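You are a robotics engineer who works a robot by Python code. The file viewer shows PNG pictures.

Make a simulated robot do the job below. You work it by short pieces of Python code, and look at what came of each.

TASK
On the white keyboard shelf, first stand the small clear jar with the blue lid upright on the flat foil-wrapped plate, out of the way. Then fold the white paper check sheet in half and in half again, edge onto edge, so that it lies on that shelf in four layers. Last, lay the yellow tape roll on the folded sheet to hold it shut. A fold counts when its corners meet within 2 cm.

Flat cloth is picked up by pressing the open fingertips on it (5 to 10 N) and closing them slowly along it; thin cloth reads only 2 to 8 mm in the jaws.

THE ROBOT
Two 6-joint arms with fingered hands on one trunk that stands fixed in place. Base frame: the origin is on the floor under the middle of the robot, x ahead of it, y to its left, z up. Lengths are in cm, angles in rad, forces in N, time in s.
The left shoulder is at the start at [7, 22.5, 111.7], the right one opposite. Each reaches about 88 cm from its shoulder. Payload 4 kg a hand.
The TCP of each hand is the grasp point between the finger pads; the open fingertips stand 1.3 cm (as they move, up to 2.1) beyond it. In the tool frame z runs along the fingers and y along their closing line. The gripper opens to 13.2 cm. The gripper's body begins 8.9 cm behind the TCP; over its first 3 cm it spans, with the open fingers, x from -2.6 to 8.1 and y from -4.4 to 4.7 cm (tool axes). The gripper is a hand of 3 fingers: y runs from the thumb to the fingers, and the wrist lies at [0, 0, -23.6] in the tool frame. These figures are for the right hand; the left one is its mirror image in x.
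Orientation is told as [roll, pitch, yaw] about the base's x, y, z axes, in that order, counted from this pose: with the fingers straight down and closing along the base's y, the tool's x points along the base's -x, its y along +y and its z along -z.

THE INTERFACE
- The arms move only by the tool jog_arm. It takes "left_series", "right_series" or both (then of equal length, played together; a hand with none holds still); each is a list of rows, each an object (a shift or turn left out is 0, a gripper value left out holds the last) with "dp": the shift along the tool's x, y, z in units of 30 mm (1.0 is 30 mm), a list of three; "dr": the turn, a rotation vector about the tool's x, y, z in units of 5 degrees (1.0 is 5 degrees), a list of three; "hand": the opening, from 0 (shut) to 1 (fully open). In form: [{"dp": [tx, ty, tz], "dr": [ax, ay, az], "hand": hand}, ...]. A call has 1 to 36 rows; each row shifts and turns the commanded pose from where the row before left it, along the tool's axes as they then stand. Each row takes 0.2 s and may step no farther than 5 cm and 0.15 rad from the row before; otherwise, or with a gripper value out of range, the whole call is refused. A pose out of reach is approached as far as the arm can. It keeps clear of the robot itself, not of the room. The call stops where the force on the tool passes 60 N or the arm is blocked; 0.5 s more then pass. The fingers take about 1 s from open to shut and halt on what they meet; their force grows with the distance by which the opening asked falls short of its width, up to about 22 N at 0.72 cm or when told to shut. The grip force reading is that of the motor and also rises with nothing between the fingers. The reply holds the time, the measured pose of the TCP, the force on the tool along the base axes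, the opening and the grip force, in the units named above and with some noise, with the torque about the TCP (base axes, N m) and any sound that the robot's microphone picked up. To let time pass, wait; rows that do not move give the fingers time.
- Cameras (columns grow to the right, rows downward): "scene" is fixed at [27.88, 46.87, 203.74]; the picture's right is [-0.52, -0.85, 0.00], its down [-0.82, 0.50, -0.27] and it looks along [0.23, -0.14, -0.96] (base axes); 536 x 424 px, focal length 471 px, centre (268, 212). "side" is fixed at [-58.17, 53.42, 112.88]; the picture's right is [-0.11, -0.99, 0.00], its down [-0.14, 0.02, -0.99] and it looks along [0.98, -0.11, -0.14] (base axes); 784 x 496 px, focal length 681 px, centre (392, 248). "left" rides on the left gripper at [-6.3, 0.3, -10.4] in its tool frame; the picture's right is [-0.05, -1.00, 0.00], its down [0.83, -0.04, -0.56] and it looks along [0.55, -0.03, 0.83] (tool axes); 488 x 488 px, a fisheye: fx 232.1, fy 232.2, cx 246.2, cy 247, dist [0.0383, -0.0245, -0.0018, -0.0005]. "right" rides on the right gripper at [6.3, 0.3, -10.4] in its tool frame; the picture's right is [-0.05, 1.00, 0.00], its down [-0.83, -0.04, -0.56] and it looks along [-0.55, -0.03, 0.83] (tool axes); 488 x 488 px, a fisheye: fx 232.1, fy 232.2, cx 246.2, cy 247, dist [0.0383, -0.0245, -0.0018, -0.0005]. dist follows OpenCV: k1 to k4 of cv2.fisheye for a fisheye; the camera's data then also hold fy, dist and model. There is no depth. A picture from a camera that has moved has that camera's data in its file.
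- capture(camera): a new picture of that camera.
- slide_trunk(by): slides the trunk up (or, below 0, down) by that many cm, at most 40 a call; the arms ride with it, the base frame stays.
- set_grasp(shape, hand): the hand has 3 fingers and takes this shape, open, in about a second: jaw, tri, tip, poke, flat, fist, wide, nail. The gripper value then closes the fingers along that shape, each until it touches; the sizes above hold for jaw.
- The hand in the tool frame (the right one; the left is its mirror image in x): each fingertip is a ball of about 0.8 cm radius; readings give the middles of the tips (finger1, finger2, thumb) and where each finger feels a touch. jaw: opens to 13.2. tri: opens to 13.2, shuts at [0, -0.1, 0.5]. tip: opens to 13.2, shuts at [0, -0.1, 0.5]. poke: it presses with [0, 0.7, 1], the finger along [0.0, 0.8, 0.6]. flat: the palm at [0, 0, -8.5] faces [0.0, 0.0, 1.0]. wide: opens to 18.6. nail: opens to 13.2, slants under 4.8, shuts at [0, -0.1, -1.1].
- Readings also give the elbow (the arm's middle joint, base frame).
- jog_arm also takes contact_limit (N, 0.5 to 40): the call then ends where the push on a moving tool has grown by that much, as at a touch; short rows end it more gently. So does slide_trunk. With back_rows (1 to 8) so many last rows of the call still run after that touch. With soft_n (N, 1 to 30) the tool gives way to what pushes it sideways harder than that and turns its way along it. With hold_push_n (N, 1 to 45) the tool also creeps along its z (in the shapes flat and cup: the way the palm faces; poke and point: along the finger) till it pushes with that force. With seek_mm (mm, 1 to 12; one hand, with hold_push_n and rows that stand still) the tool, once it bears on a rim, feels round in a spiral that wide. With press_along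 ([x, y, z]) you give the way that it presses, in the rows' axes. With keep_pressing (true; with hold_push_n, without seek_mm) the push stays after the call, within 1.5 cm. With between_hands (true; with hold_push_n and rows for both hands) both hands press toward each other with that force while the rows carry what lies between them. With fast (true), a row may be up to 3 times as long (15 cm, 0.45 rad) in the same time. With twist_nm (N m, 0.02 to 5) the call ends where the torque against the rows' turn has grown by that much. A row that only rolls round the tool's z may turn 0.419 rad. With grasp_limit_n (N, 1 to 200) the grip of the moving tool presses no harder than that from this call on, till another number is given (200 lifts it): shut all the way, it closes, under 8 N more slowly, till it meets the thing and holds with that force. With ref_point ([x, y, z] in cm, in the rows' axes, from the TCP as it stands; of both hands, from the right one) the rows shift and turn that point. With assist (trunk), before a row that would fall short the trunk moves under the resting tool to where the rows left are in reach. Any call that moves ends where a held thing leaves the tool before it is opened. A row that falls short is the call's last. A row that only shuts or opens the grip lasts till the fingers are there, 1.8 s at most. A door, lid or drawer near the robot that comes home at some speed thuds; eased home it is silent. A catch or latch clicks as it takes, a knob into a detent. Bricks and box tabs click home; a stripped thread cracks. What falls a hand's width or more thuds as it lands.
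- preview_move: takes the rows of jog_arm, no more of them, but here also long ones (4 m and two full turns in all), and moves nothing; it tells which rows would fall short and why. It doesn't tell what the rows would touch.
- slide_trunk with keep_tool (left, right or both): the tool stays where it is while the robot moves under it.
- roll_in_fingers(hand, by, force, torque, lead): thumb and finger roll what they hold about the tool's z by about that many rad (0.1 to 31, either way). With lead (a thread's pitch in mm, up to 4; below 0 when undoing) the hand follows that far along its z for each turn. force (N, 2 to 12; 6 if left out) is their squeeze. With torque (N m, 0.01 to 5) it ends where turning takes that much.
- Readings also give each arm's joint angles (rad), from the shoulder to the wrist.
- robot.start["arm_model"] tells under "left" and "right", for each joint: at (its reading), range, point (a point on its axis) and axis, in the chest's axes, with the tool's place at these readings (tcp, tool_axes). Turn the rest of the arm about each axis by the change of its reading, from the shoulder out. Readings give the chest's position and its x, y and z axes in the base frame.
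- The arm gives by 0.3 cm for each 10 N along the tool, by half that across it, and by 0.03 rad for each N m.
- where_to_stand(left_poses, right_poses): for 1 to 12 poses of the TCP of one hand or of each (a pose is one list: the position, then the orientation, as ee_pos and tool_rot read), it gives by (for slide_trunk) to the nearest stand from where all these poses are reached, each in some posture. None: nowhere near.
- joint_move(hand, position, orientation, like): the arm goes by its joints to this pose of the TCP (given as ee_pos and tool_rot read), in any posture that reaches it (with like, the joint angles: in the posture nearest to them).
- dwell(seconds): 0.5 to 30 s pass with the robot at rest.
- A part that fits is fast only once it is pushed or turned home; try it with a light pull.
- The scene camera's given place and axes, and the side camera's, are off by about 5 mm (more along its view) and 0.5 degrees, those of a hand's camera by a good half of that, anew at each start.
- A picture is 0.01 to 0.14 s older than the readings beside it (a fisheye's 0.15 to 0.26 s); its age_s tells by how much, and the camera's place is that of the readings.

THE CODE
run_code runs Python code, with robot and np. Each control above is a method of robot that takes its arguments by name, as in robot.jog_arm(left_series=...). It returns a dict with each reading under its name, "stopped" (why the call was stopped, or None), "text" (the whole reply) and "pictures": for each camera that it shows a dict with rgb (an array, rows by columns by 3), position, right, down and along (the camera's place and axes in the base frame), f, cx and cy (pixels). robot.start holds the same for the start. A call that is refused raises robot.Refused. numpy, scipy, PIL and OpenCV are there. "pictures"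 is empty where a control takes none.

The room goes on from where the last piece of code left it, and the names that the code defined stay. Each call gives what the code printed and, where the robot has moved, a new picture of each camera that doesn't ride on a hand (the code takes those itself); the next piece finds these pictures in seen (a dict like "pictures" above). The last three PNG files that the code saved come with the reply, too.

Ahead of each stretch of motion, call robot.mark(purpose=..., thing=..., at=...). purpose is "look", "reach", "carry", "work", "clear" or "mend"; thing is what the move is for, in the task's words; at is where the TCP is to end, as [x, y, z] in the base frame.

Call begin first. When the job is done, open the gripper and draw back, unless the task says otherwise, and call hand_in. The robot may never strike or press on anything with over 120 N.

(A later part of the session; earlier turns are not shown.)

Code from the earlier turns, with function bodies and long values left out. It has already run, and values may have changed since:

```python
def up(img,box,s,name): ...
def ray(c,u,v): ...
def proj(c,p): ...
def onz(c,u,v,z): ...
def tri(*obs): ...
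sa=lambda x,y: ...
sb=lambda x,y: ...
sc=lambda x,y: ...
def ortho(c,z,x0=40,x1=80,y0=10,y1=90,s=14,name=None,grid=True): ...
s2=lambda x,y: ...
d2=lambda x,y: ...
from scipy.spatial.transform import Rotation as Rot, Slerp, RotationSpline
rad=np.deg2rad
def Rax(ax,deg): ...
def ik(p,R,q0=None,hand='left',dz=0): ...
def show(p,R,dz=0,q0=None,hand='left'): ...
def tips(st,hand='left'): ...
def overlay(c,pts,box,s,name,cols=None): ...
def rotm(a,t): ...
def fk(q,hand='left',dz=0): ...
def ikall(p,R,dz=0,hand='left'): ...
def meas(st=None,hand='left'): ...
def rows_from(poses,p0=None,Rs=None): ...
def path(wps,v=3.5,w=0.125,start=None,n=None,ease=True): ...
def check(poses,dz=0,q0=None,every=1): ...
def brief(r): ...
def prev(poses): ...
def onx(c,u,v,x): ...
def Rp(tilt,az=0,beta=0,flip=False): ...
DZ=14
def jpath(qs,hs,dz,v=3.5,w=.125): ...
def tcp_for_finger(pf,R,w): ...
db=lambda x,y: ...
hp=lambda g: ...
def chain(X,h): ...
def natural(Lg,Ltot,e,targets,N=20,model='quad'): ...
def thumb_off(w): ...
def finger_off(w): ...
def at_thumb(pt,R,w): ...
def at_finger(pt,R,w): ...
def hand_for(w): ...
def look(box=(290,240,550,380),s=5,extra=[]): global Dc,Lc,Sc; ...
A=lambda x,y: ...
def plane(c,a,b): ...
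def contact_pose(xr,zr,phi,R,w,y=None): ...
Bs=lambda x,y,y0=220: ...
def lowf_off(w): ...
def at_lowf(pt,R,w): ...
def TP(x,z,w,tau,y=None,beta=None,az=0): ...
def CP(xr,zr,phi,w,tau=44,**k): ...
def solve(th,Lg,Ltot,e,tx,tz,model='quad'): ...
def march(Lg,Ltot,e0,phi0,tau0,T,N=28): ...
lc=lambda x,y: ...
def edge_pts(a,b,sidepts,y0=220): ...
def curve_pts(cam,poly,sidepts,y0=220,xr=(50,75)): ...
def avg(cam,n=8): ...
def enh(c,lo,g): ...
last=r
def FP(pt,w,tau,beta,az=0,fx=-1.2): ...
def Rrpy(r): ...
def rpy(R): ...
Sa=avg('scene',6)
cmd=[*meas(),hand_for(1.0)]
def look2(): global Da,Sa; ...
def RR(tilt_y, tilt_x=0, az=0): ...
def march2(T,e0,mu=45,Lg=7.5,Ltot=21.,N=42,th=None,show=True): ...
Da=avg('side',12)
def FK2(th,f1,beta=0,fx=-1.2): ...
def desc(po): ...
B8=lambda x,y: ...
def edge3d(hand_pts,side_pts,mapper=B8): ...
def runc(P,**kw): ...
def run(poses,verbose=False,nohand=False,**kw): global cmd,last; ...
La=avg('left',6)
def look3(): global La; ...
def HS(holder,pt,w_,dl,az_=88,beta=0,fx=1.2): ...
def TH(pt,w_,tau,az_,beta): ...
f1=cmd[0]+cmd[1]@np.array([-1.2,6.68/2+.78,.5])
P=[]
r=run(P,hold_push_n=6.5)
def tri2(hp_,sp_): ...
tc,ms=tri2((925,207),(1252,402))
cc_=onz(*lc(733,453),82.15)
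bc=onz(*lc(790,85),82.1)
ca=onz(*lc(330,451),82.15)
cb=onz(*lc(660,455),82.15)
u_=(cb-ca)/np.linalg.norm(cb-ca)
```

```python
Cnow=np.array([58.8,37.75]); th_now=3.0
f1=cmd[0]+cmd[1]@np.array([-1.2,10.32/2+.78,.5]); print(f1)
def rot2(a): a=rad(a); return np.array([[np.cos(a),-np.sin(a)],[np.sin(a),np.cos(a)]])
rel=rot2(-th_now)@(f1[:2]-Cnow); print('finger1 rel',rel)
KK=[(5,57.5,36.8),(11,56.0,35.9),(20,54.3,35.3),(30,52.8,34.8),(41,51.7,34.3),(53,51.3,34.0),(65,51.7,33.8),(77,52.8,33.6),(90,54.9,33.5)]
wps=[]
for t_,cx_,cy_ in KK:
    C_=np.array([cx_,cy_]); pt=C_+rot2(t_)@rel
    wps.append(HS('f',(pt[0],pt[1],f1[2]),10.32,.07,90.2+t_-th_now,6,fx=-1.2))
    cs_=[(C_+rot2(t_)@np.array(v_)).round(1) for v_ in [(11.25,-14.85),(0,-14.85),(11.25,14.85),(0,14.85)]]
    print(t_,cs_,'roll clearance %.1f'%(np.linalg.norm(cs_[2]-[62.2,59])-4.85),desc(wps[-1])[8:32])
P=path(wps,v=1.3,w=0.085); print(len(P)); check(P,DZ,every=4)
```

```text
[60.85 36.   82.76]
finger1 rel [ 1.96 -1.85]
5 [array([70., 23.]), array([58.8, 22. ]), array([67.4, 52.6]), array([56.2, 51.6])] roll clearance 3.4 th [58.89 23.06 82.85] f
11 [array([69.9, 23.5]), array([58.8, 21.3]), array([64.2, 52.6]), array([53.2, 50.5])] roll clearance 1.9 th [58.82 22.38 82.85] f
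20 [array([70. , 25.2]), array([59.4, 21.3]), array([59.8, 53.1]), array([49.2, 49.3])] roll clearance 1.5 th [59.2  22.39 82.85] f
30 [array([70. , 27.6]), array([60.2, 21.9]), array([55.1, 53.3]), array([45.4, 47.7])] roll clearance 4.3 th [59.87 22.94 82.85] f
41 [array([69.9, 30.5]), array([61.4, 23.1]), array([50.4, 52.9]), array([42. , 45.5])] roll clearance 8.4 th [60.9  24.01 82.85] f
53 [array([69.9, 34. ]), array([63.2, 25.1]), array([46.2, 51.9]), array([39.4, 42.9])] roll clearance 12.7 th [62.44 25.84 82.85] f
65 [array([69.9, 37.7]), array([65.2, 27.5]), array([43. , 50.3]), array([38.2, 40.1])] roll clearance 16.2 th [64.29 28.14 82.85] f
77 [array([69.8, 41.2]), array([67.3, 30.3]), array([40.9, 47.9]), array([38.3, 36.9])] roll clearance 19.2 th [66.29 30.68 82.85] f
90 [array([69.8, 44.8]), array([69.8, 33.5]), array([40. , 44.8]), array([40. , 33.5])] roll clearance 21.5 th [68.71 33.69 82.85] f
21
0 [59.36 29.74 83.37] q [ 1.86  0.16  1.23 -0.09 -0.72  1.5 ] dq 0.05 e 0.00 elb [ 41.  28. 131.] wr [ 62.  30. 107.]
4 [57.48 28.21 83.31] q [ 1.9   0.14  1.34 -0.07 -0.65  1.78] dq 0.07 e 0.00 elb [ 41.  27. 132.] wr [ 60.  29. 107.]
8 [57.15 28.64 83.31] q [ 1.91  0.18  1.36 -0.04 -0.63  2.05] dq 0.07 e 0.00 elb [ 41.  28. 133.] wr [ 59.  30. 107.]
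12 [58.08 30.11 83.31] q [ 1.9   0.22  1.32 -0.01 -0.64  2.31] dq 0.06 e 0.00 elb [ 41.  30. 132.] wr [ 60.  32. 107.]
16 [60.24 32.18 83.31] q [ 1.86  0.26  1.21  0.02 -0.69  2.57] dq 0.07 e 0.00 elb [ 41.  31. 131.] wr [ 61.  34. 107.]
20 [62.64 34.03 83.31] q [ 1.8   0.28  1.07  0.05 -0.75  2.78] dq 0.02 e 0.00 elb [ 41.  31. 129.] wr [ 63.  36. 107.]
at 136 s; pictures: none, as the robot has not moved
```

```python
robot.mark(purpose='work',thing='white paper check sheet',at=[float(a) for a in P[-1][0]])
r=run(P,nohand=True,hold_push_n=6,grasp_limit_n=1); print(tips(last),r['left_moment'],r['left_fingertips'])
cmd[1]=P[-1][1]; cmd[0]=np.array([P[-1][0][0],P[-1][0][1],cmd[0][2]])
def look4(z=82.1):
    global Sa,Da,La
    look((290,220,550,380))
    Sa=avg('scene',5); Da=avg('side',5); La=avg('left',3)
    ortho(Sa,z,35,78,15,66,20,'a.png')
    overlay(Da,[],(315,240,495,375),7,'b.png')
B7=lambda x,y:(Dc,315+x/7-.5,240+y/7-.5)
look4()
```

```text
t 140.7 stopped None pos [62.54, 34.09, 83.32] rot [0.008, 0.113, 1.528] F [-1.0, 0.1, 5.8] w 10.62 grip 0.8 q [1.782, 0.283, 0.0, 1.031, 0.072, -0.771, 2.768]
[array([56.09, 35.46, 82.83]), array([56.58, 33.03, 82.87]), array([68.54, 33.78, 82.84])] [0.05, 0.04, -0.04] [[-1.14, 6.5, 0.42], [1.25, 5.9, 0.64], [0.0, -6.01, 0.44]]
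at 141 s; pictures: scene, side, c.png, a.png, b.png
```

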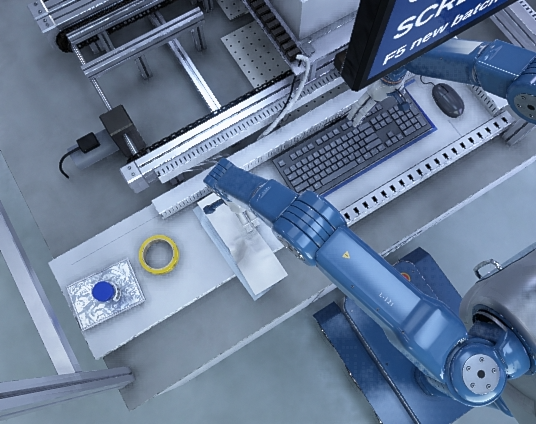

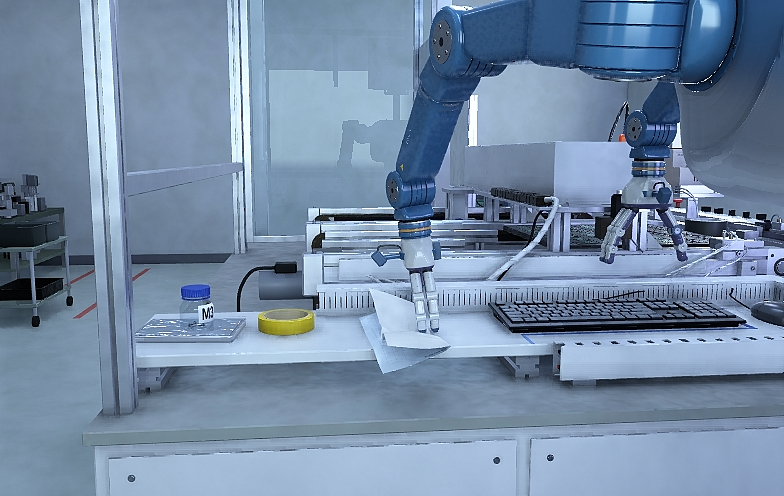

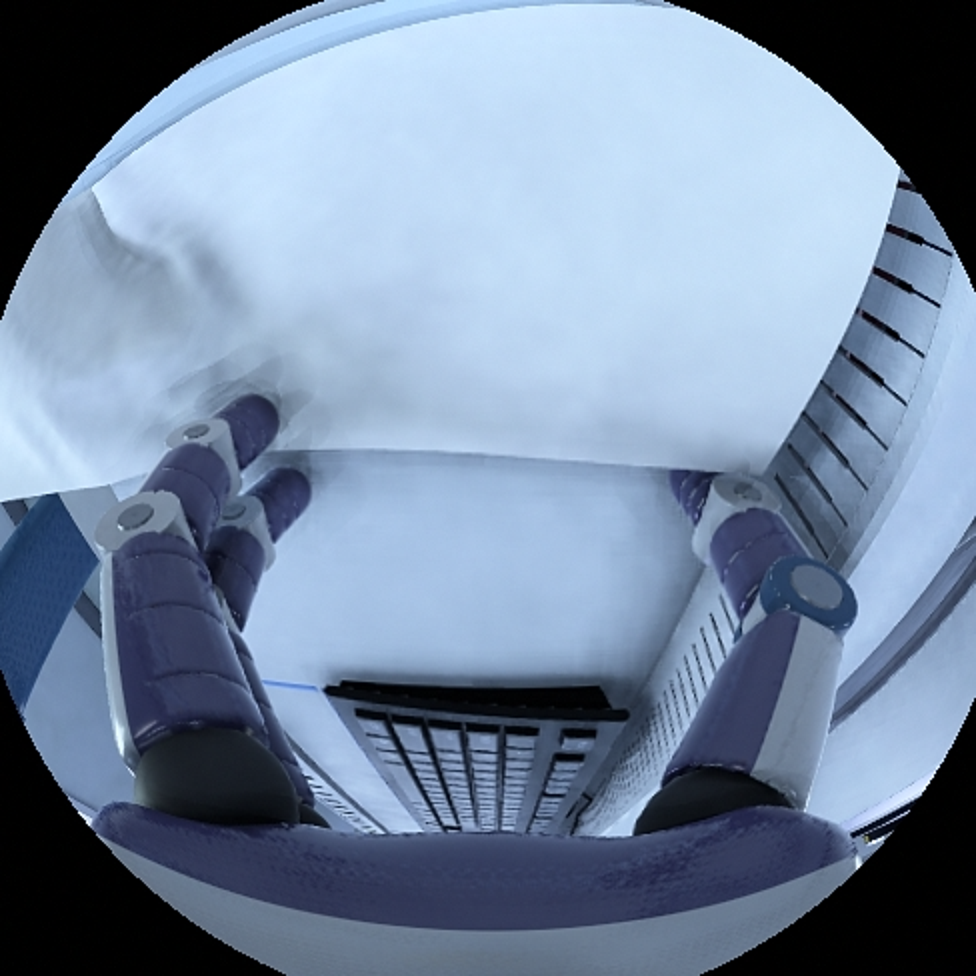

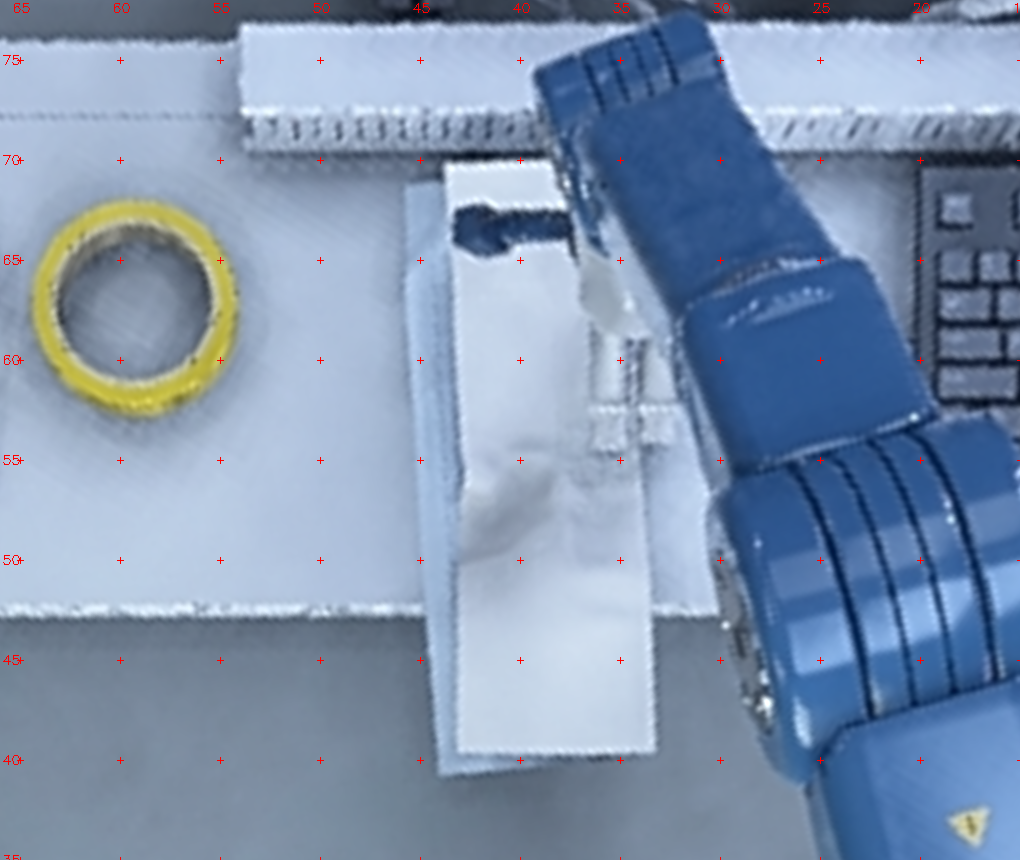

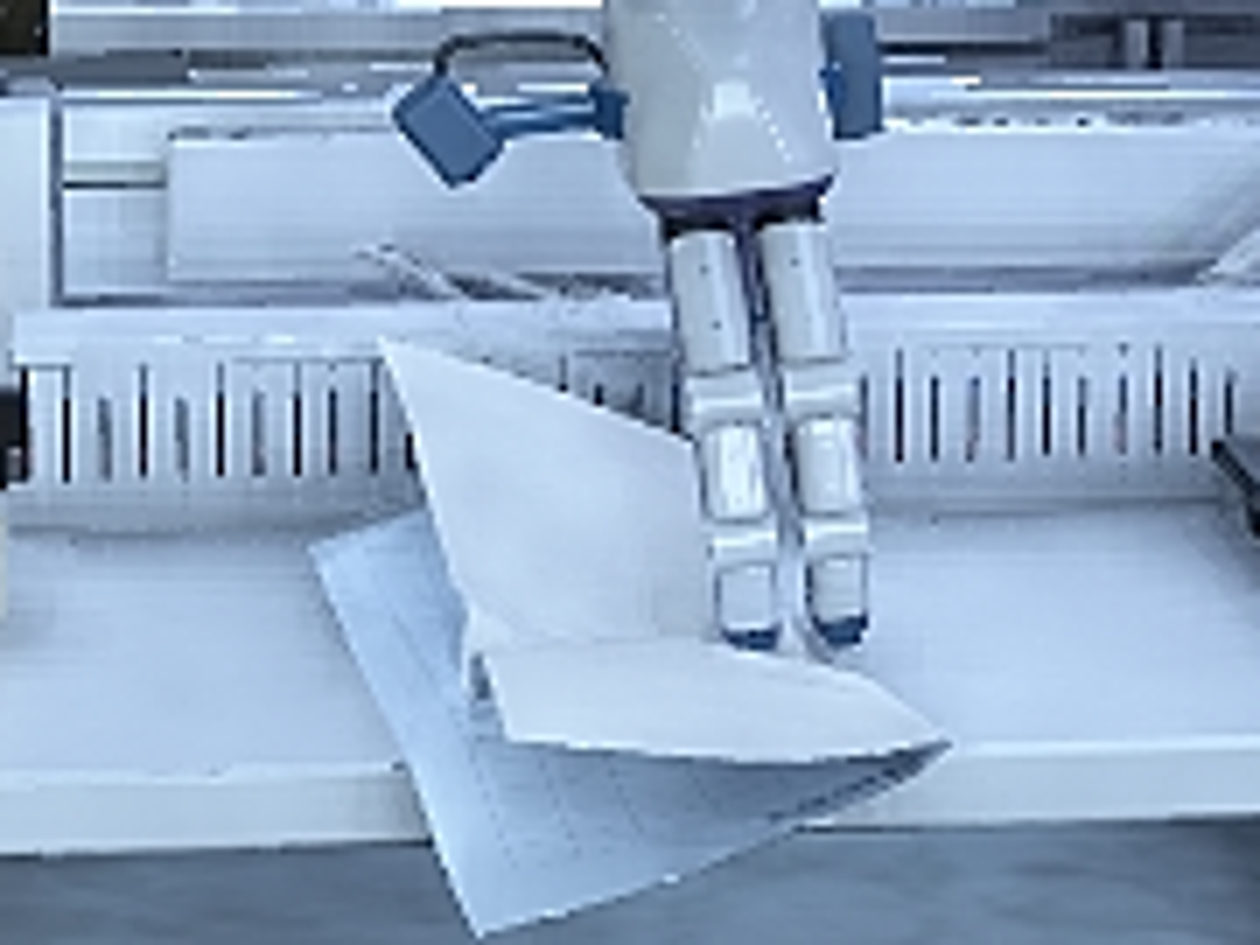

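```python
def triS(sp_,xy,m=B7):
    o1,d1=ray(Sc,*proj(Sc,[xy[0],xy[1],82.1])); o1=o1+np.array([.2,0,0]); o2,d2=ray(*m(*sp_)); o2=o2+np.array([0,.2,.3]); n_=np.cross(d1,d2)
    return (o1+np.cross(o2-o1,d2)@n_/(n_@n_)*d1).round(2), round(abs((o2-o1)@n_)/np.linalg.norm(n_),2)
for nm,sp_,xy in [('crease',(948,742),(40.45,33.3)),('top',(510,740),(40.45,43.1)),('bottom',(480,935),(39.3,44.05)),('far top',(381,340),(69.9,43.8))]: print(nm,triS(sp_,xy))
ortho(enh(La,60,1.3),82.1,42,74,24,50,32,'c.png');
print(Lc['position'])
```

```text
crease (array([40.43, 33.55, 84.29]), np.float64(0.04))
top (array([40.39, 43.18, 84.66]), np.float64(0.14))
bottom (array([39.64, 44.02, 80.61]), np.float64(0.24))
far top (array([68.1 , 43.95, 87.9 ]), np.float64(0.38))
[62.63 41.32 93.  ]
at 141 s; pictures: c.png
```

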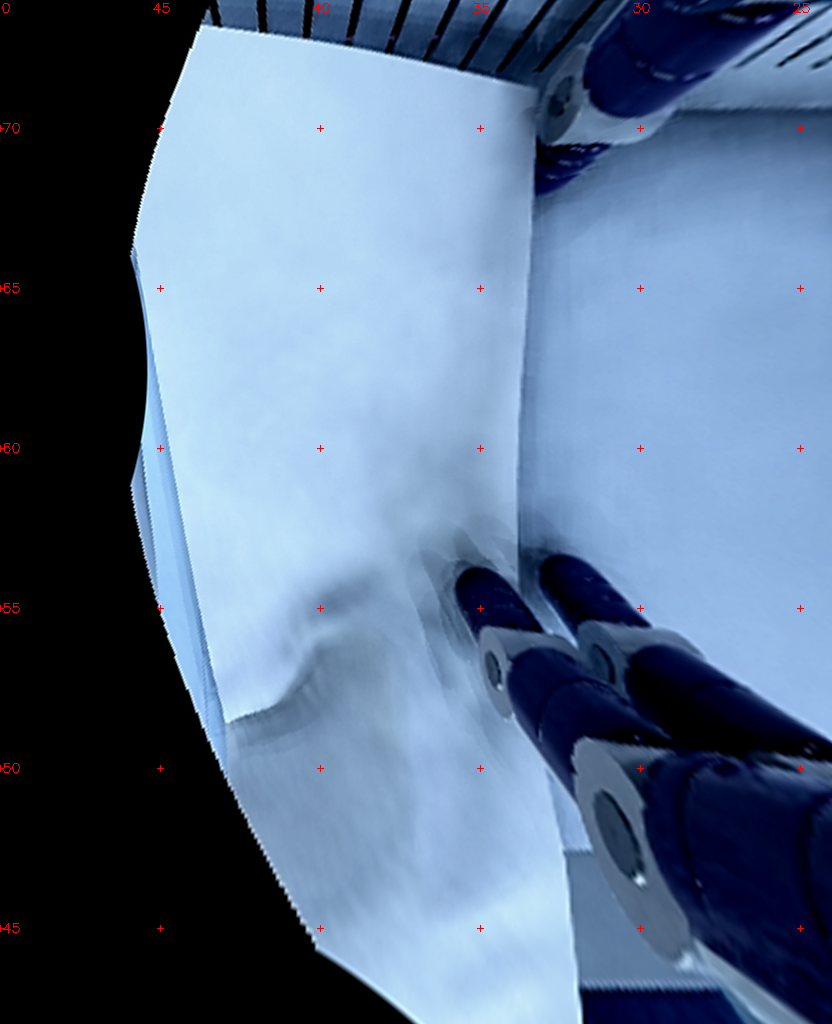

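```python
Rn=cmd[1]
up1=(cmd[0]+[0,-.3,.9],Rn,cmd[2]); up2=(cmd[0]+[-.8,-1.6,3.5],Rn,cmd[2])
up3=(np.array([58.5,32.5,90.5]),Rp(0,160,0),hand_for(9))
goal=TP(37.2,81.8,7,44,y=36.5,beta=30)
above=TP(37.6,87.5,7,38,y=36.0,beta=30)
qa_,e1_=ik(up3[0],up3[1],last['left_joint angles'],'left',DZ)
print(qa_,e1_)
for s_ in ikall(above[0],above[1],DZ): print('sol',s_)
for s_ in ikall(goal[0],goal[1],DZ): print('goal',s_)
```

```text
[ 2.12  0.27  0.    1.49 -0.24 -0.6   2.76] 2.91310685622731e-14
sol [ 2.02  0.17  0.    2.48 -2.64 -1.27  2.8 ]
sol [ 2.02  0.17  0.    2.48  0.5   1.27 -0.34]
goal [ 1.74  0.16  0.    2.34 -2.71 -1.47  2.95]
goal [ 1.74  0.16  0.    2.34  0.43  1.47 -0.19]
at 141 s; pictures: none, as the robot has not moved
```

```python
qg=np.array([1.9,.17,0,2.4,-2.6,-1.3,2.8])
for be in [30,36]:
  print('beta',be); q_=qg
  for (x_,z_,w_,tau) in [(37.6,87.5,7,36),(37.4,82,6,40),(41,81.5,3.5,44),(46.3,81.3,2.2,44),(47.4,83.4,1,38),(48,85.5,1,22),(49.1,87.3,1,7),(50.7,88.8,1,-8),(52.6,89.7,1,-23),(54.7,90,1,-36)]:
    b_=be if tau>15 else be*(.4+.6*max(0,tau+23)/38)
    po=TP(x_,z_,w_,tau,y=36.7,beta=b_); q_,e_=ik(po[0],po[1],q_,'left',DZ); pts_=fk(q_,'left',DZ)[2]
    print(x_,z_,tau,round(b_),q_.round(2),'e %.2f'%e_,'wr',pts_[5].round(0),'elb',pts_[3].round(0))
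```

```text
beta 30
37.6 87.5 36 30 [ 2.05  0.24  0.    2.47 -2.64 -1.24  2.7 ] e 0.00 wr [ 29.  25. 107.] elb [ 39.  30. 137.]
37.4 82 40 30 [ 1.78  0.18  0.    2.34 -2.7  -1.37  2.88] e 0.00 wr [ 27.  25. 100.] elb [ 41.  28. 129.]
41 81.5 44 30 [ 1.74  0.15  0.    2.25 -2.7  -1.38  2.92] e 0.00 wr [28. 25. 98.] elb [ 42.  27. 127.]
46.3 81.3 44 30 [ 1.77  0.12  0.    2.12 -2.66 -1.23  2.85] e 0.00 wr [33. 25. 98.] elb [ 42.  26. 128.]
47.4 83.4 38 30 [ 1.89  0.12  0.    2.14 -2.59 -1.07  2.72] e 0.00 wr [ 36.  25. 101.] elb [ 41.  27. 132.]
48 85.5 22 30 [ 2.05  0.11  0.    2.08 -2.25 -0.71  2.26] e 0.00 wr [ 42.  25. 105.] elb [ 40.  26. 137.]
49.1 87.3 7 26 [ 2.13  0.15  0.    1.92 -1.57 -0.51  1.41] e 0.00 wr [ 48.  26. 109.] elb [ 39.  27. 139.]
50.7 88.8 -8 19 [ 2.1   0.19  0.    1.64 -0.76 -0.67  0.47] e 0.00 wr [ 55.  29. 111.] elb [ 39.  29. 138.]
52.6 89.7 -23 12 [ 1.93  0.2   0.    1.21 -0.39 -1.09  0.03] e 0.00 wr [ 63.  32. 111.] elb [ 41.  29. 133.]
54.7 90 -36 12 [ 1.6   0.15  0.    0.58 -0.3  -1.59 -0.14] e 0.00 wr [ 70.  32. 108.] elb [ 42.  27. 123.]
beta 36
37.6 87.5 36 36 [ 2.01  0.01  0.    2.43 -2.45 -1.17  2.82] e 0.00 wr [ 30.  23. 106.] elb [ 40.  23. 136.]
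37.4 82 40 36 [ 1.76  0.01  0.    2.29 -2.49 -1.32  2.95] e 0.00 wr [28. 23. 99.] elb [ 42.  23. 128.]
41 81.5 44 36 [ 1.72  0.01  0.    2.2  -2.5  -1.33  2.96] e 0.00 wr [29. 23. 97.] elb [ 42.  23. 127.]
46.3 81.3 44 36 [ 1.75  0.    0.    2.07 -2.46 -1.2   2.86] e 0.00 wr [34. 23. 97.] elb [ 42.  23. 128.]
47.4 83.4 38 36 [ 1.86  0.    0.    2.09 -2.4  -1.06  2.72] e 0.00 wr [ 37.  23. 100.] elb [ 42.  23. 131.]
48 85.5 22 36 [ 2.01  0.    0.    2.03 -2.09 -0.75  2.23] e 0.00 wr [ 42.  23. 104.] elb [ 40.  23. 136.]
49.1 87.3 7 31 [ 2.1   0.07  0.    1.9  -1.54 -0.57  1.46] e 0.00 wr [ 48.  24. 108.] elb [ 39.  25. 138.]
50.7 88.8 -8 23 [ 2.09  0.15  0.    1.64 -0.82 -0.69  0.56] e 0.00 wr [ 55.  27. 111.] elb [ 39.  27. 138.]
52.6 89.7 -23 14 [ 1.93  0.18  0.    1.22 -0.42 -1.09  0.06] e 0.00 wr [ 63.  31. 111.] elb [ 41.  28. 133.]
54.7 90 -36 14 [ 1.61  0.14  0.    0.62 -0.33 -1.57 -0.12] e 0.00 wr [ 70.  31. 108.] elb [ 42.  27. 123.]
at 141 s; pictures: none, as the robot has not moved
```

```python
above=TP(37.6,87.5,7,36,y=36.3,beta=30); goal=TP(37.2,82.3,6.5,40,y=36.4,beta=30)
qb_,_=ik(above[0],above[1],[2.05,.24,0,2.47,-2.64,-1.24,2.7],'left',DZ)
wps=[up1,up2,(up3[0],up3[1],cmd[2])]
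for f_,zz_ in [(.2,91.5),(.4,92),(.6,92),(.8,91.5)]:
    p_,R_,_=fk(qa_+(qb_-qa_)*f_,'left',DZ); print(p_)
    pl=up3[0]+(above[0]-up3[0])*f_; wps.append((np.array([pl[0],pl[1],zz_]),R_,hand_for(10.32-3.3*f_)))
wps+=[above,goal]
P=path(wps,v=2.6,w=0.125); print(len(P))
q_=check(P,DZ,every=3)
for p_ in P[::3]: print(desc(p_))
```

```text
[47.45 36.91 88.21]
[40.98 41.95 89.08]
[39.43 44.75 90.57]
[40.57 43.03 90.9 ]
31
0 [62.64 33.75 84.16] q [ 1.82  0.28  1.09  0.05 -0.75  2.79] dq 0.06 e 0.00 elb [ 41.  31. 130.] wr [ 63.  36. 108.]
3 [59.9  32.45 89.42] q [ 2.05  0.27  1.39 -0.13 -0.66  2.78] dq 0.12 e 0.00 elb [ 39.  31. 137.] wr [ 60.  33. 113.]
6 [56.99 32.71 91.05] q [ 2.1   0.21  1.46 -0.32 -0.74  2.69] dq 0.07 e 0.00 elb [ 39.  29. 138.] wr [ 60.  30. 114.]
9 [55.   33.22 91.5 ] q [ 2.06  0.1   1.4  -0.44 -0.93  2.57] dq 0.05 e 0.00 elb [ 40.  26. 137.] wr [ 61.  27. 113.]
12 [52.82 33.67 91.9 ] q [ 2.04  0.01  1.45 -0.59 -0.99  2.45] dq 0.05 e 0.00 elb [ 40.  23. 137.] wr [ 60.  23. 112.]
15 [50.59 34.13 92.  ] q [ 2.04 -0.09  1.58 -0.77 -0.98  2.37] dq 0.07 e 0.00 elb [ 40.  20. 137.] wr [ 56.  19. 109.]
18 [48.3 34.6 92. ] q [ 2.06 -0.19  1.77 -1.01 -0.89  2.37] dq 0.09 e 0.00 elb [ 39.  16. 137.] wr [ 51.  17. 107.]
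21 [45.95 35.09 91.78] q [ 2.1  -0.27  2.02 -1.41 -0.77  2.54] dq 0.16 e 0.00 elb [ 38.  14. 138.] wr [ 44.  17. 107.]
24 [43.44 35.61 91.31] q [ 2.1  -0.23  2.27 -2.02 -0.83  2.85] dq 0.24 e 0.00 elb [ 39.  15. 138.] wr [ 36.  19. 107.]
27 [41.   36.11 90.38] q [ 2.04  0.19  2.47 -2.62 -1.22  2.74] dq 0.19 e 0.00 elb [ 40.  28. 137.] wr [ 29.  24. 107.]
30 [40.18 36.21 85.23] q [ 1.8   0.16  2.35 -2.69 -1.37  2.89] dq 0.05 e 0.00 elb [ 42.  28. 129.] wr [ 27.  24. 101.]
w 10.32 th [68.71 33.41 83.7 ] f1 [56.76 35.18 83.63] f2 [56.64 32.8  83.88] rpy [ 0.7  6.  87.3]
w 10.32 th [65.82 31.1  89.04] f1 [54.36 34.92 88.9 ] f2 [53.83 32.58 89.01] rpy [ 0.1  2.5 77.2]
w 10.16 th [62.09 29.79 89.79] f1 [52.51 36.68 91.46] f2 [51.3 34.6 91.4] rpy [ 8.5 -1.4 59.9]
w 9.66 th [58.61 29.49 88.99] f1 [52.13 37.92 93.16] f2 [50.4  36.26 93.14] rpy [22.  -0.5 43.9]
w 9.25 th [54.64 29.62 88.57] f1 [51.85 38.56 94.36] f2 [49.72 37.47 94.51] rpy [33.   3.6 27. ]
w 8.83 th [50.59 30.33 88.24] f1 [51.54 38.57 94.83] f2 [49.21 38.16 95.25] rpy [41.5 10.  10.1]
w 8.40 th [46.7  31.54 88.2 ] f1 [50.91 38.06 94.78] f2 [48.63 38.36 95.5 ] rpy [46.6 17.4 -7.5]
w 7.96 th [43.21 33.05 88.25] f1 [49.67 37.21 94.22] f2 [47.71 38.23 95.15] rpy [ 46.9  22.9 -27.4]
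w 7.50 th [40.11 34.73 88.13] f1 [47.65 36.24 93.33] f2 [46.23 37.87 94.37] rpy [ 44.1  25.6 -48.9]
w 7.01 th [37.62 36.28 87.52] f1 [45.07 35.32 92.08] f2 [44.35 37.4  93.05] rpy [ 40.   23.9 -71. ]
w 6.50 th [37.2 36.4 82.3] f1 [43.92 35.41 87.04] f2 [43.15 37.49 87.96] rpy [ 44.1  22.5 -69.6]
at 141 s; pictures: none, as the robot has not moved
```

```python
def SW(dx,dy,az_):
    d_=np.array([dx,dy,-np.sqrt(1-dx*dx-dy*dy)]); ax_=np.cross([0,0,-1.],d_); n_=np.linalg.norm(ax_)
    return (Rot.from_rotvec(ax_/n_*np.arcsin(n_)).as_matrix() if n_>1e-9 else np.eye(3))@Rp(0,az_,0)
def unSW(R_):
    d_=R_[:,2]; M_=SW(d_[0],d_[1],0); y_=(Rp(0,0,0)@M_.T@R_)[:,1]; return d_[0],d_[1],np.degrees(np.arctan2(y_[1],y_[0]))
print(unSW(above[1]),unSW(goal[1]))
dxf,dyf,azf=unSW(above[1])
wps=[up1,up2,(up3[0],up3[1],cmd[2])]
for f_,zz_,dx_,dy_ in [(.2,91.5,.02,.17),(.4,92,.08,.33),(.6,92,.2,.45),(.8,91.5,.36,.5)]:
    pl=up3[0]+(above[0]-up3[0])*f_; wps.append((np.array([pl[0],pl[1]+1.5*np.sin(f_*np.pi),zz_]),SW(dx_,dy_,160+(azf-160)*f_),hand_for(10.32-3.3*f_)))
wps+=[above,goal]
P=path(wps,v=2.4,w=0.125); print(len(P))
q_=check(P,DZ,every=3)
for p_ in P[::3]: print(desc(p_))
```

```text
(np.float64(0.5090369604551271), np.float64(0.4999999999999999), np.float64(9.951474168812856)) (np.float64(0.5566703992264195), np.float64(0.49999999999999994), np.float64(11.140372161108713))
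30
0 [62.64 33.77 84.11] q [ 1.82  0.28  1.09  0.05 -0.75  2.79] dq 0.06 e 0.00 elb [ 41.  31. 130.] wr [ 63.  36. 108.]
3 [60.04 32.45 89.28] q [ 2.05  0.27  1.38 -0.12 -0.66  2.78] dq 0.12 e 0.00 elb [ 39.  31. 136.] wr [ 60.  34. 113.]
6 [56.93 32.98 91.06] q [ 2.16  0.26  1.58 -0.39 -0.57  2.7 ] dq 0.09 e 0.00 elb [ 38.  31. 140.] wr [ 57.  31. 115.]
9 [54.72 34.22 91.55] q [ 2.22  0.24  1.72 -0.7  -0.51  2.65] dq 0.11 e 0.00 elb [ 37.  30. 142.] wr [ 54.  30. 115.]
12 [52.37 35.11 91.95] q [ 2.26  0.22  1.86 -1.06 -0.49  2.68] dq 0.13 e 0.00 elb [ 36.  30. 143.] wr [ 51.  28. 115.]
15 [49.99 35.75 92.  ] q [ 2.28  0.19  2.01 -1.5  -0.5   2.8 ] dq 0.15 e 0.00 elb [ 36.  29. 143.] wr [ 47.  27. 114.]
18 [47.58 36.13 91.99] q [ 2.28  0.16  2.16 -1.94 -0.59  2.93] dq 0.14 e 0.00 elb [ 36.  28. 143.] wr [ 42.  25. 112.]
21 [45.11 36.26 91.63] q [ 2.24  0.15  2.31 -2.29 -0.77  2.97] dq 0.11 e 0.00 elb [ 37.  27. 142.] wr [ 37.  24. 111.]
24 [42.39 36.18 91.08] q [ 2.14  0.16  2.43 -2.51 -1.04  2.87] dq 0.10 e 0.00 elb [ 39.  28. 140.] wr [ 32.  24. 109.]
27 [40.5  36.14 88.49] q [ 1.94  0.18  2.44 -2.66 -1.3   2.81] dq 0.10 e 0.00 elb [ 41.  28. 134.] wr [ 28.  24. 105.]
29 [40.18 36.21 85.23] q [ 1.8   0.16  2.35 -2.69 -1.37  2.89] dq 0.05 e 0.00 elb [ 42.  28. 129.] wr [ 27.  24. 101.]
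w 10.32 th [68.71 33.43 83.65] f1 [56.76 35.2  83.58] f2 [56.64 32.82 83.83] rpy [ 0.7  6.  87.3]
w 10.32 th [65.98 31.15 88.89] f1 [54.48 34.86 88.75] f2 [53.98 32.52 88.87] rpy [ 0.1  2.7 77.8]
w 10.14 th [62.   29.82 90.44] f1 [52.62 37.14 90.89] f2 [51.34 35.11 90.75] rpy [ 2.3 -3.4 57.7]
w 9.61 th [58.23 29.82 90.42] f1 [52.26 39.38 91.98] f2 [50.36 37.94 91.67] rpy [ 7.7 -7.4 37.1]
w 9.16 th [54.09 30.19 90.14] f1 [51.88 40.49 93.08] f2 [49.6  39.82 92.74] rpy [15.4 -8.2 16.4]
w 8.72 th [49.91 31.06 89.56] f1 [51.36 40.57 93.72] f2 [48.98 40.74 93.47] rpy [23.5 -6.  -4.1]
w 8.26 th [45.94 32.31 89.09] f1 [50.45 39.75 94.09] f2 [48.25 40.71 94.06] rpy [ 30.6  -0.9 -23.8]
w 7.80 th [42.37 33.8  88.5 ] f1 [48.93 38.27 93.84] f2 [47.18 39.88 94.12] rpy [ 36.2   6.6 -42.5]
w 7.33 th [39.07 35.34 88.01] f1 [46.56 36.43 93.09] f2 [45.41 38.42 93.78] rpy [ 39.5  16.8 -60. ]
w 6.77 th [37.31 36.33 85.58] f1 [44.41 35.34 90.25] f2 [43.67 37.42 91.2 ] rpy [ 42.1  23.2 -70.4]
at 141 s; pictures: none, as the robot has not moved
```

```python
wps=[up1,up2,(np.array([58.8,32.3,89.3]),Rp(0,160,0),cmd[2])]
for f_,zz_,dx_,dy_ in [(.2,90,.02,.17),(.4,90.3,.08,.33),(.6,90.4,.2,.45),(.8,90.2,.36,.5)]:
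    pl=up3[0]+(above[0]-up3[0])*f_; wps.append((np.array([pl[0],pl[1]+1.5*np.sin(f_*np.pi),zz_]),SW(dx_,dy_,160+(azf-160)*(f_+.05*np.sin(f_*np.pi))),hand_for(10.32-3.3*f_)))
above=TP(37.4,86.3,7,37,y=36.3,beta=30)
wps+=[above,goal]
P=path(wps,v=2.4,w=0.125); print(len(P))
P=[(a,b,hand_for(np.interp(i,[6,12],[10.32,6.5]))) for i,(a,b,c) in enumerate(P)]
q_=check(P,DZ,every=4)
print(prev(P))
```

```text
30
0 [62.64 33.77 84.09] q [ 1.82  0.28  1.09  0.05 -0.75  2.79] dq 0.06 e 0.00 elb [ 41.  31. 130.] wr [ 63.  36. 108.]
4 [59.04 32.3  89.22] q [ 2.07  0.26  1.45 -0.2  -0.61  2.75] dq 0.10 e 0.00 elb [ 39.  31. 137.] wr [ 59.  33. 113.]
8 [55.97 33.55 89.88] q [ 2.15  0.24  1.63 -0.52 -0.52  2.61] dq 0.09 e 0.00 elb [ 38.  30. 140.] wr [ 56.  31. 113.]
12 [53.16 34.83 90.19] q [ 2.2   0.22  1.79 -0.95 -0.47  2.58] dq 0.12 e 0.00 elb [ 37.  30. 141.] wr [ 52.  29. 113.]
16 [50.22 35.7  90.35] q [ 2.23  0.19  1.98 -1.51 -0.48  2.72] dq 0.15 e 0.00 elb [ 37.  28. 142.] wr [ 47.  27. 112.]
20 [46.96 36.17 90.38] q [ 2.22  0.15  2.18 -2.08 -0.63  2.89] dq 0.13 e 0.00 elb [ 37.  27. 142.] wr [ 41.  25. 110.]
24 [43.07 36.23 90.03] q [ 2.12  0.15  2.38 -2.48 -0.98  2.89] dq 0.11 e 0.00 elb [ 39.  27. 139.] wr [ 33.  24. 108.]
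28 [40.23 36.18 86.28] q [ 1.84  0.17  2.38 -2.68 -1.35  2.87] dq 0.09 e 0.00 elb [ 41.  28. 130.] wr [ 27.  24. 102.]
29 [40.18 36.21 85.23] q [ 1.8   0.16  2.35 -2.69 -1.37  2.89] dq 0.04 e 0.00 elb [ 42.  28. 129.] wr [ 27.  24. 101.]
every row is in reach
left fingertips at the last pose, as now bent (base frame): [[45.7, 35.4, 88.2], [44.5, 37.5, 88.7], [35.7, 36.3, 80.7]]
None
at 141 s; pictures: scene, side
```

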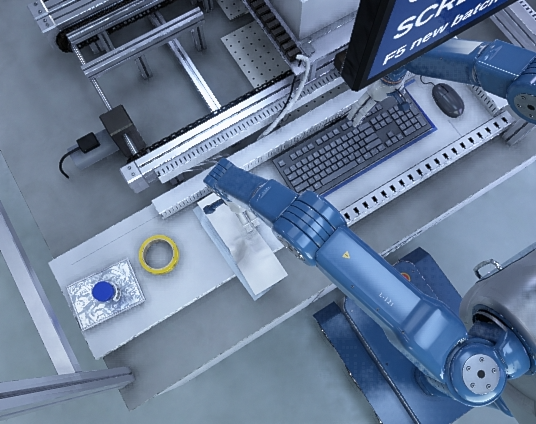

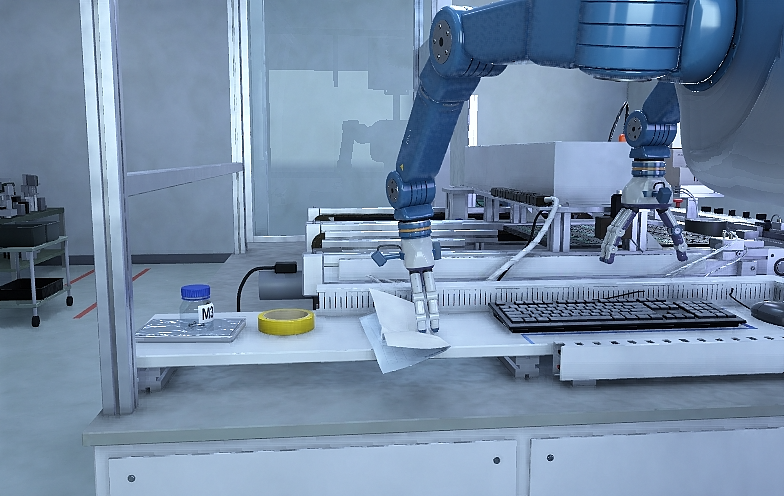

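```python
first=[(cmd[0]+[0,-.1,.3],cmd[1],cmd[2])]
robot.mark(purpose='reach',thing='white paper check sheet',at=[float(a) for a in P[-1][0]])
r=runc(first+P,grasp_limit_n=200); print(tips(last))
look4()
```

```text
t 141.8 stopped stopped in row 4 (left hand): the held thing left the tool; the commanded pose is now the measured one pos [62.71, 33.9, 83.98] rot [0.012, 0.115, 1.524] F [0.0, -0.7, -0.8] w 10.06 grip 0.0 q [1.806, 0.281, 0.0, 1.058, 0.065, -0.77, 2.775]
stopped in row 4 (left hand): the held thing left the tool; the commanded pose is now the measured one
resume at 2
t 148.4 stopped None pos [40.25, 36.08, 85.27] rot [0.777, 0.388, -1.209] F [-0.1, -0.1, -0.1] w 6.42 grip 0.0 q [1.794, 0.136, 0.0, 2.342, -2.674, -1.358, 2.908]
[array([43.93, 35.32, 87.14]), array([43.11, 37.43, 88.05]), array([37.28, 36.31, 82.35])]
at 148 s; pictures: scene, side, c.png, a.png, b.png
```

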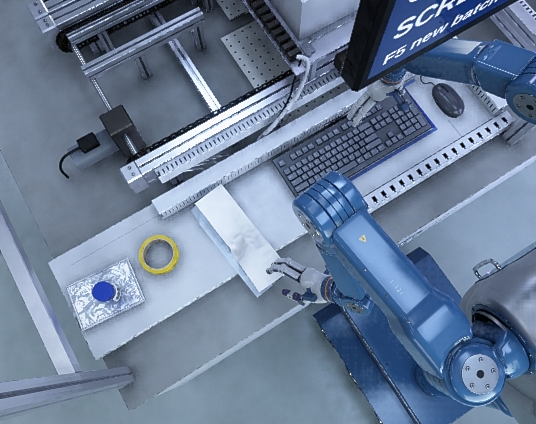

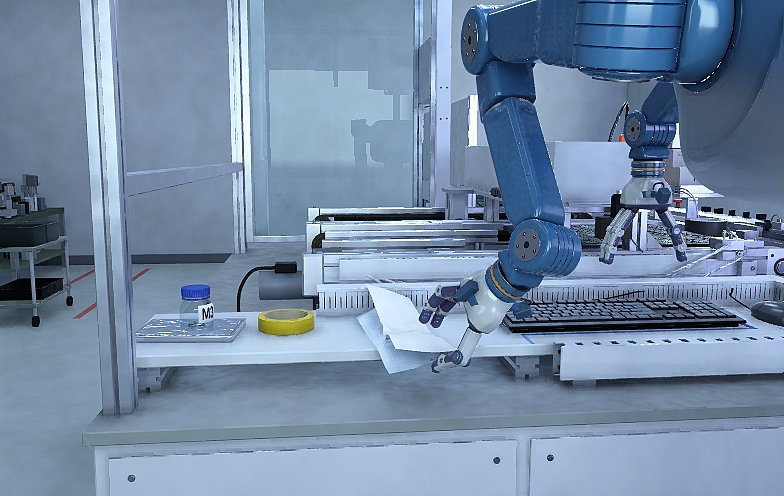

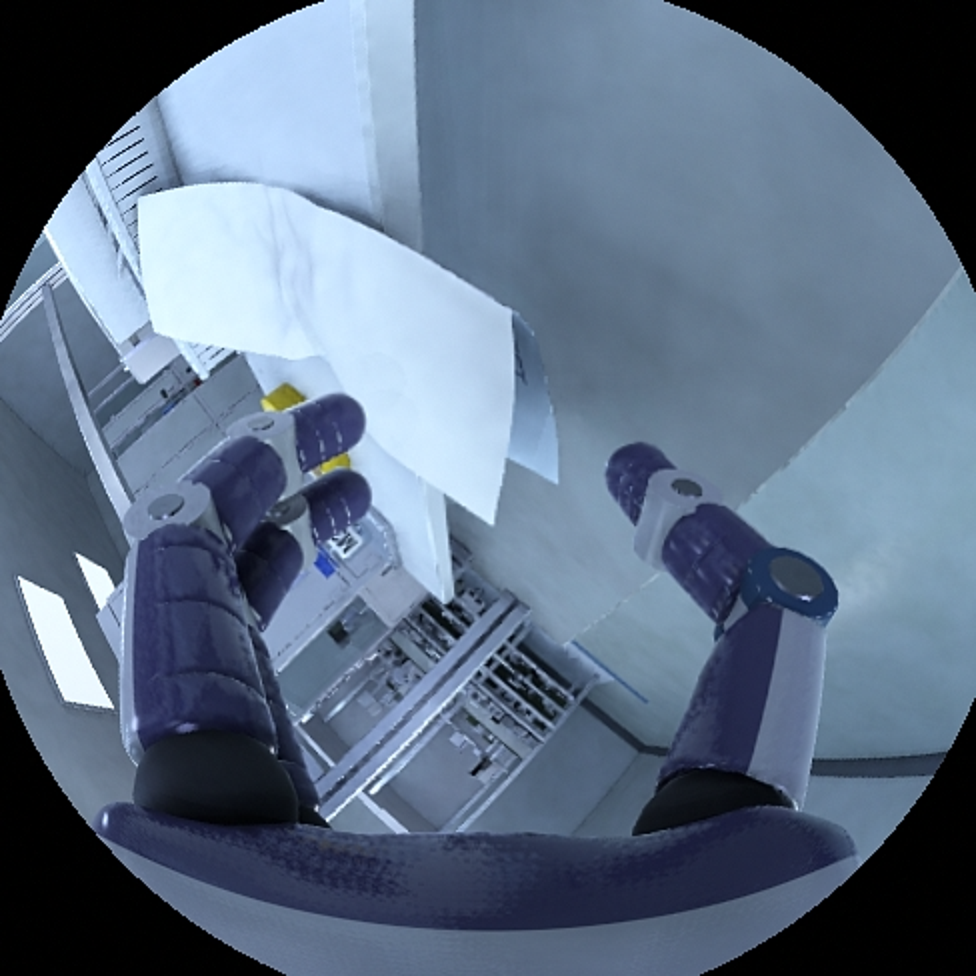

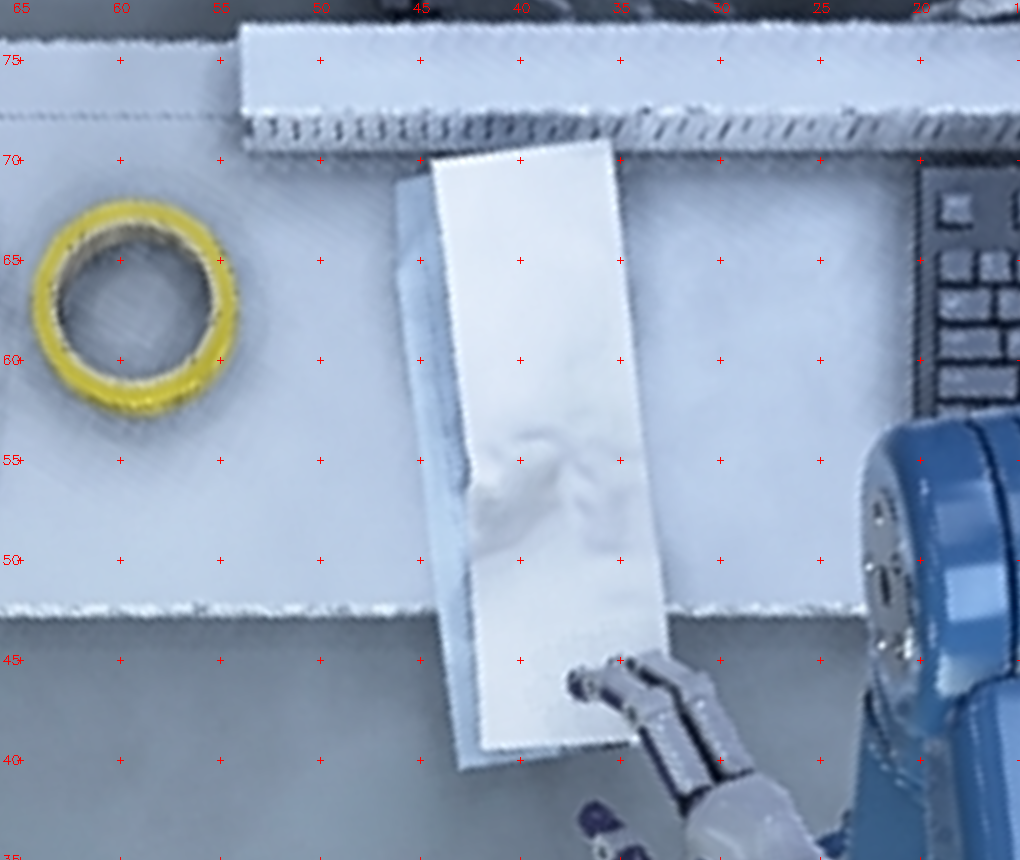

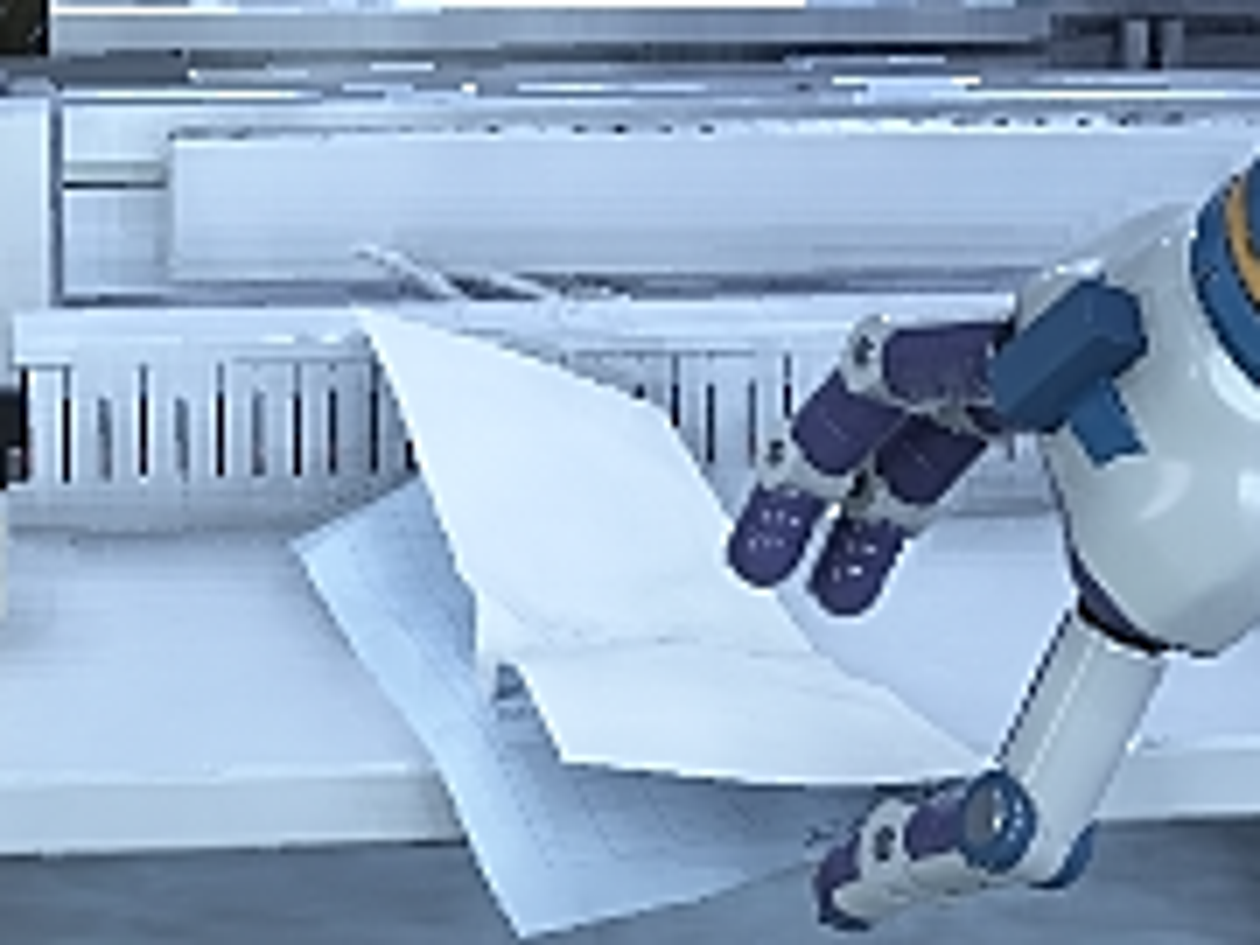

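```python
for nm,sp_,xy in [('far crease',(662,408),(71.0,35.45)),('top',(563,760),(40.6,41.9)),('bottom',(520,936),(39.6,43.1)),('far top',(360,311),(70,44.4))]: print(nm,triS(sp_,xy))
o_,d_=ray(*lc(513,310)); o2,d2=ray(*B7(995,772)); o2=o2+[0,.2,.3]; n_=np.cross(d_,d2); print('near crease',o_+np.cross(o2-o_,d2)@n_/(n_@n_)*d_)
wps=[TP(38.6,81.1,5.4,42,y=36.1,beta=30),TP(41.5,80.6,4.0,44,y=36.0,beta=30),TP(45.2,80.7,3.5,44,y=36.2,beta=30),TP(46.3,81.2,3.3,44,y=36.3,beta=30)]
P=path(wps,v=1.3,w=.08); check(P,DZ,every=4)
P=[(a,b,hand_for(np.interp(i,[-1,5],[6.5,3.3]))) for i,(a,b,c) in enumerate(P)]
robot.mark(purpose='reach',thing='white paper check sheet',at=[float(a) for a in P[-1][0]])
r=runc(P); print(tips(last))
look4()
```

```text
far crease (array([70.03, 35.76, 85.41]), np.float64(0.14))
top (array([40.59, 41.98, 84.12]), np.float64(0.11))
bottom (array([39.96, 43.05, 80.45]), np.float64(0.17))
far top (array([67.9 , 44.54, 88.75]), np.float64(0.39))
near crease [41.36 32.21 83.23]
0 [40.35 36.11 84.8 ] q [ 1.78  0.15  2.34 -2.68 -1.37  2.9 ] dq 0.01 e 0.00 elb [ 42.  27. 129.] wr [ 27.  24. 100.]
4 [44.19 35.83 82.83] q [ 1.73  0.09  2.2  -2.66 -1.32  2.93] dq 0.03 e 0.00 elb [ 42.  26. 127.] wr [30. 24. 98.]
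8 [47.92 36.11 83.22] q [ 1.78  0.1   2.12 -2.64 -1.21  2.86] dq 0.01 e 0.00 elb [ 42.  26. 129.] wr [34. 24. 98.]
t 150.7 stopped None pos [47.82, 36.02, 83.2] rot [0.843, 0.367, -1.182] F [-0.9, -0.8, 0.3] w 1.96 grip 1.4 q [1.778, 0.089, 0.0, 2.107, -2.628, -1.206, 2.862]
[array([49.68, 35.24, 83.64]), array([48.74, 37.33, 84.51]), array([46.89, 36.21, 81.96])]
at 151 s; pictures: scene, side, c.png, a.png, b.png
```

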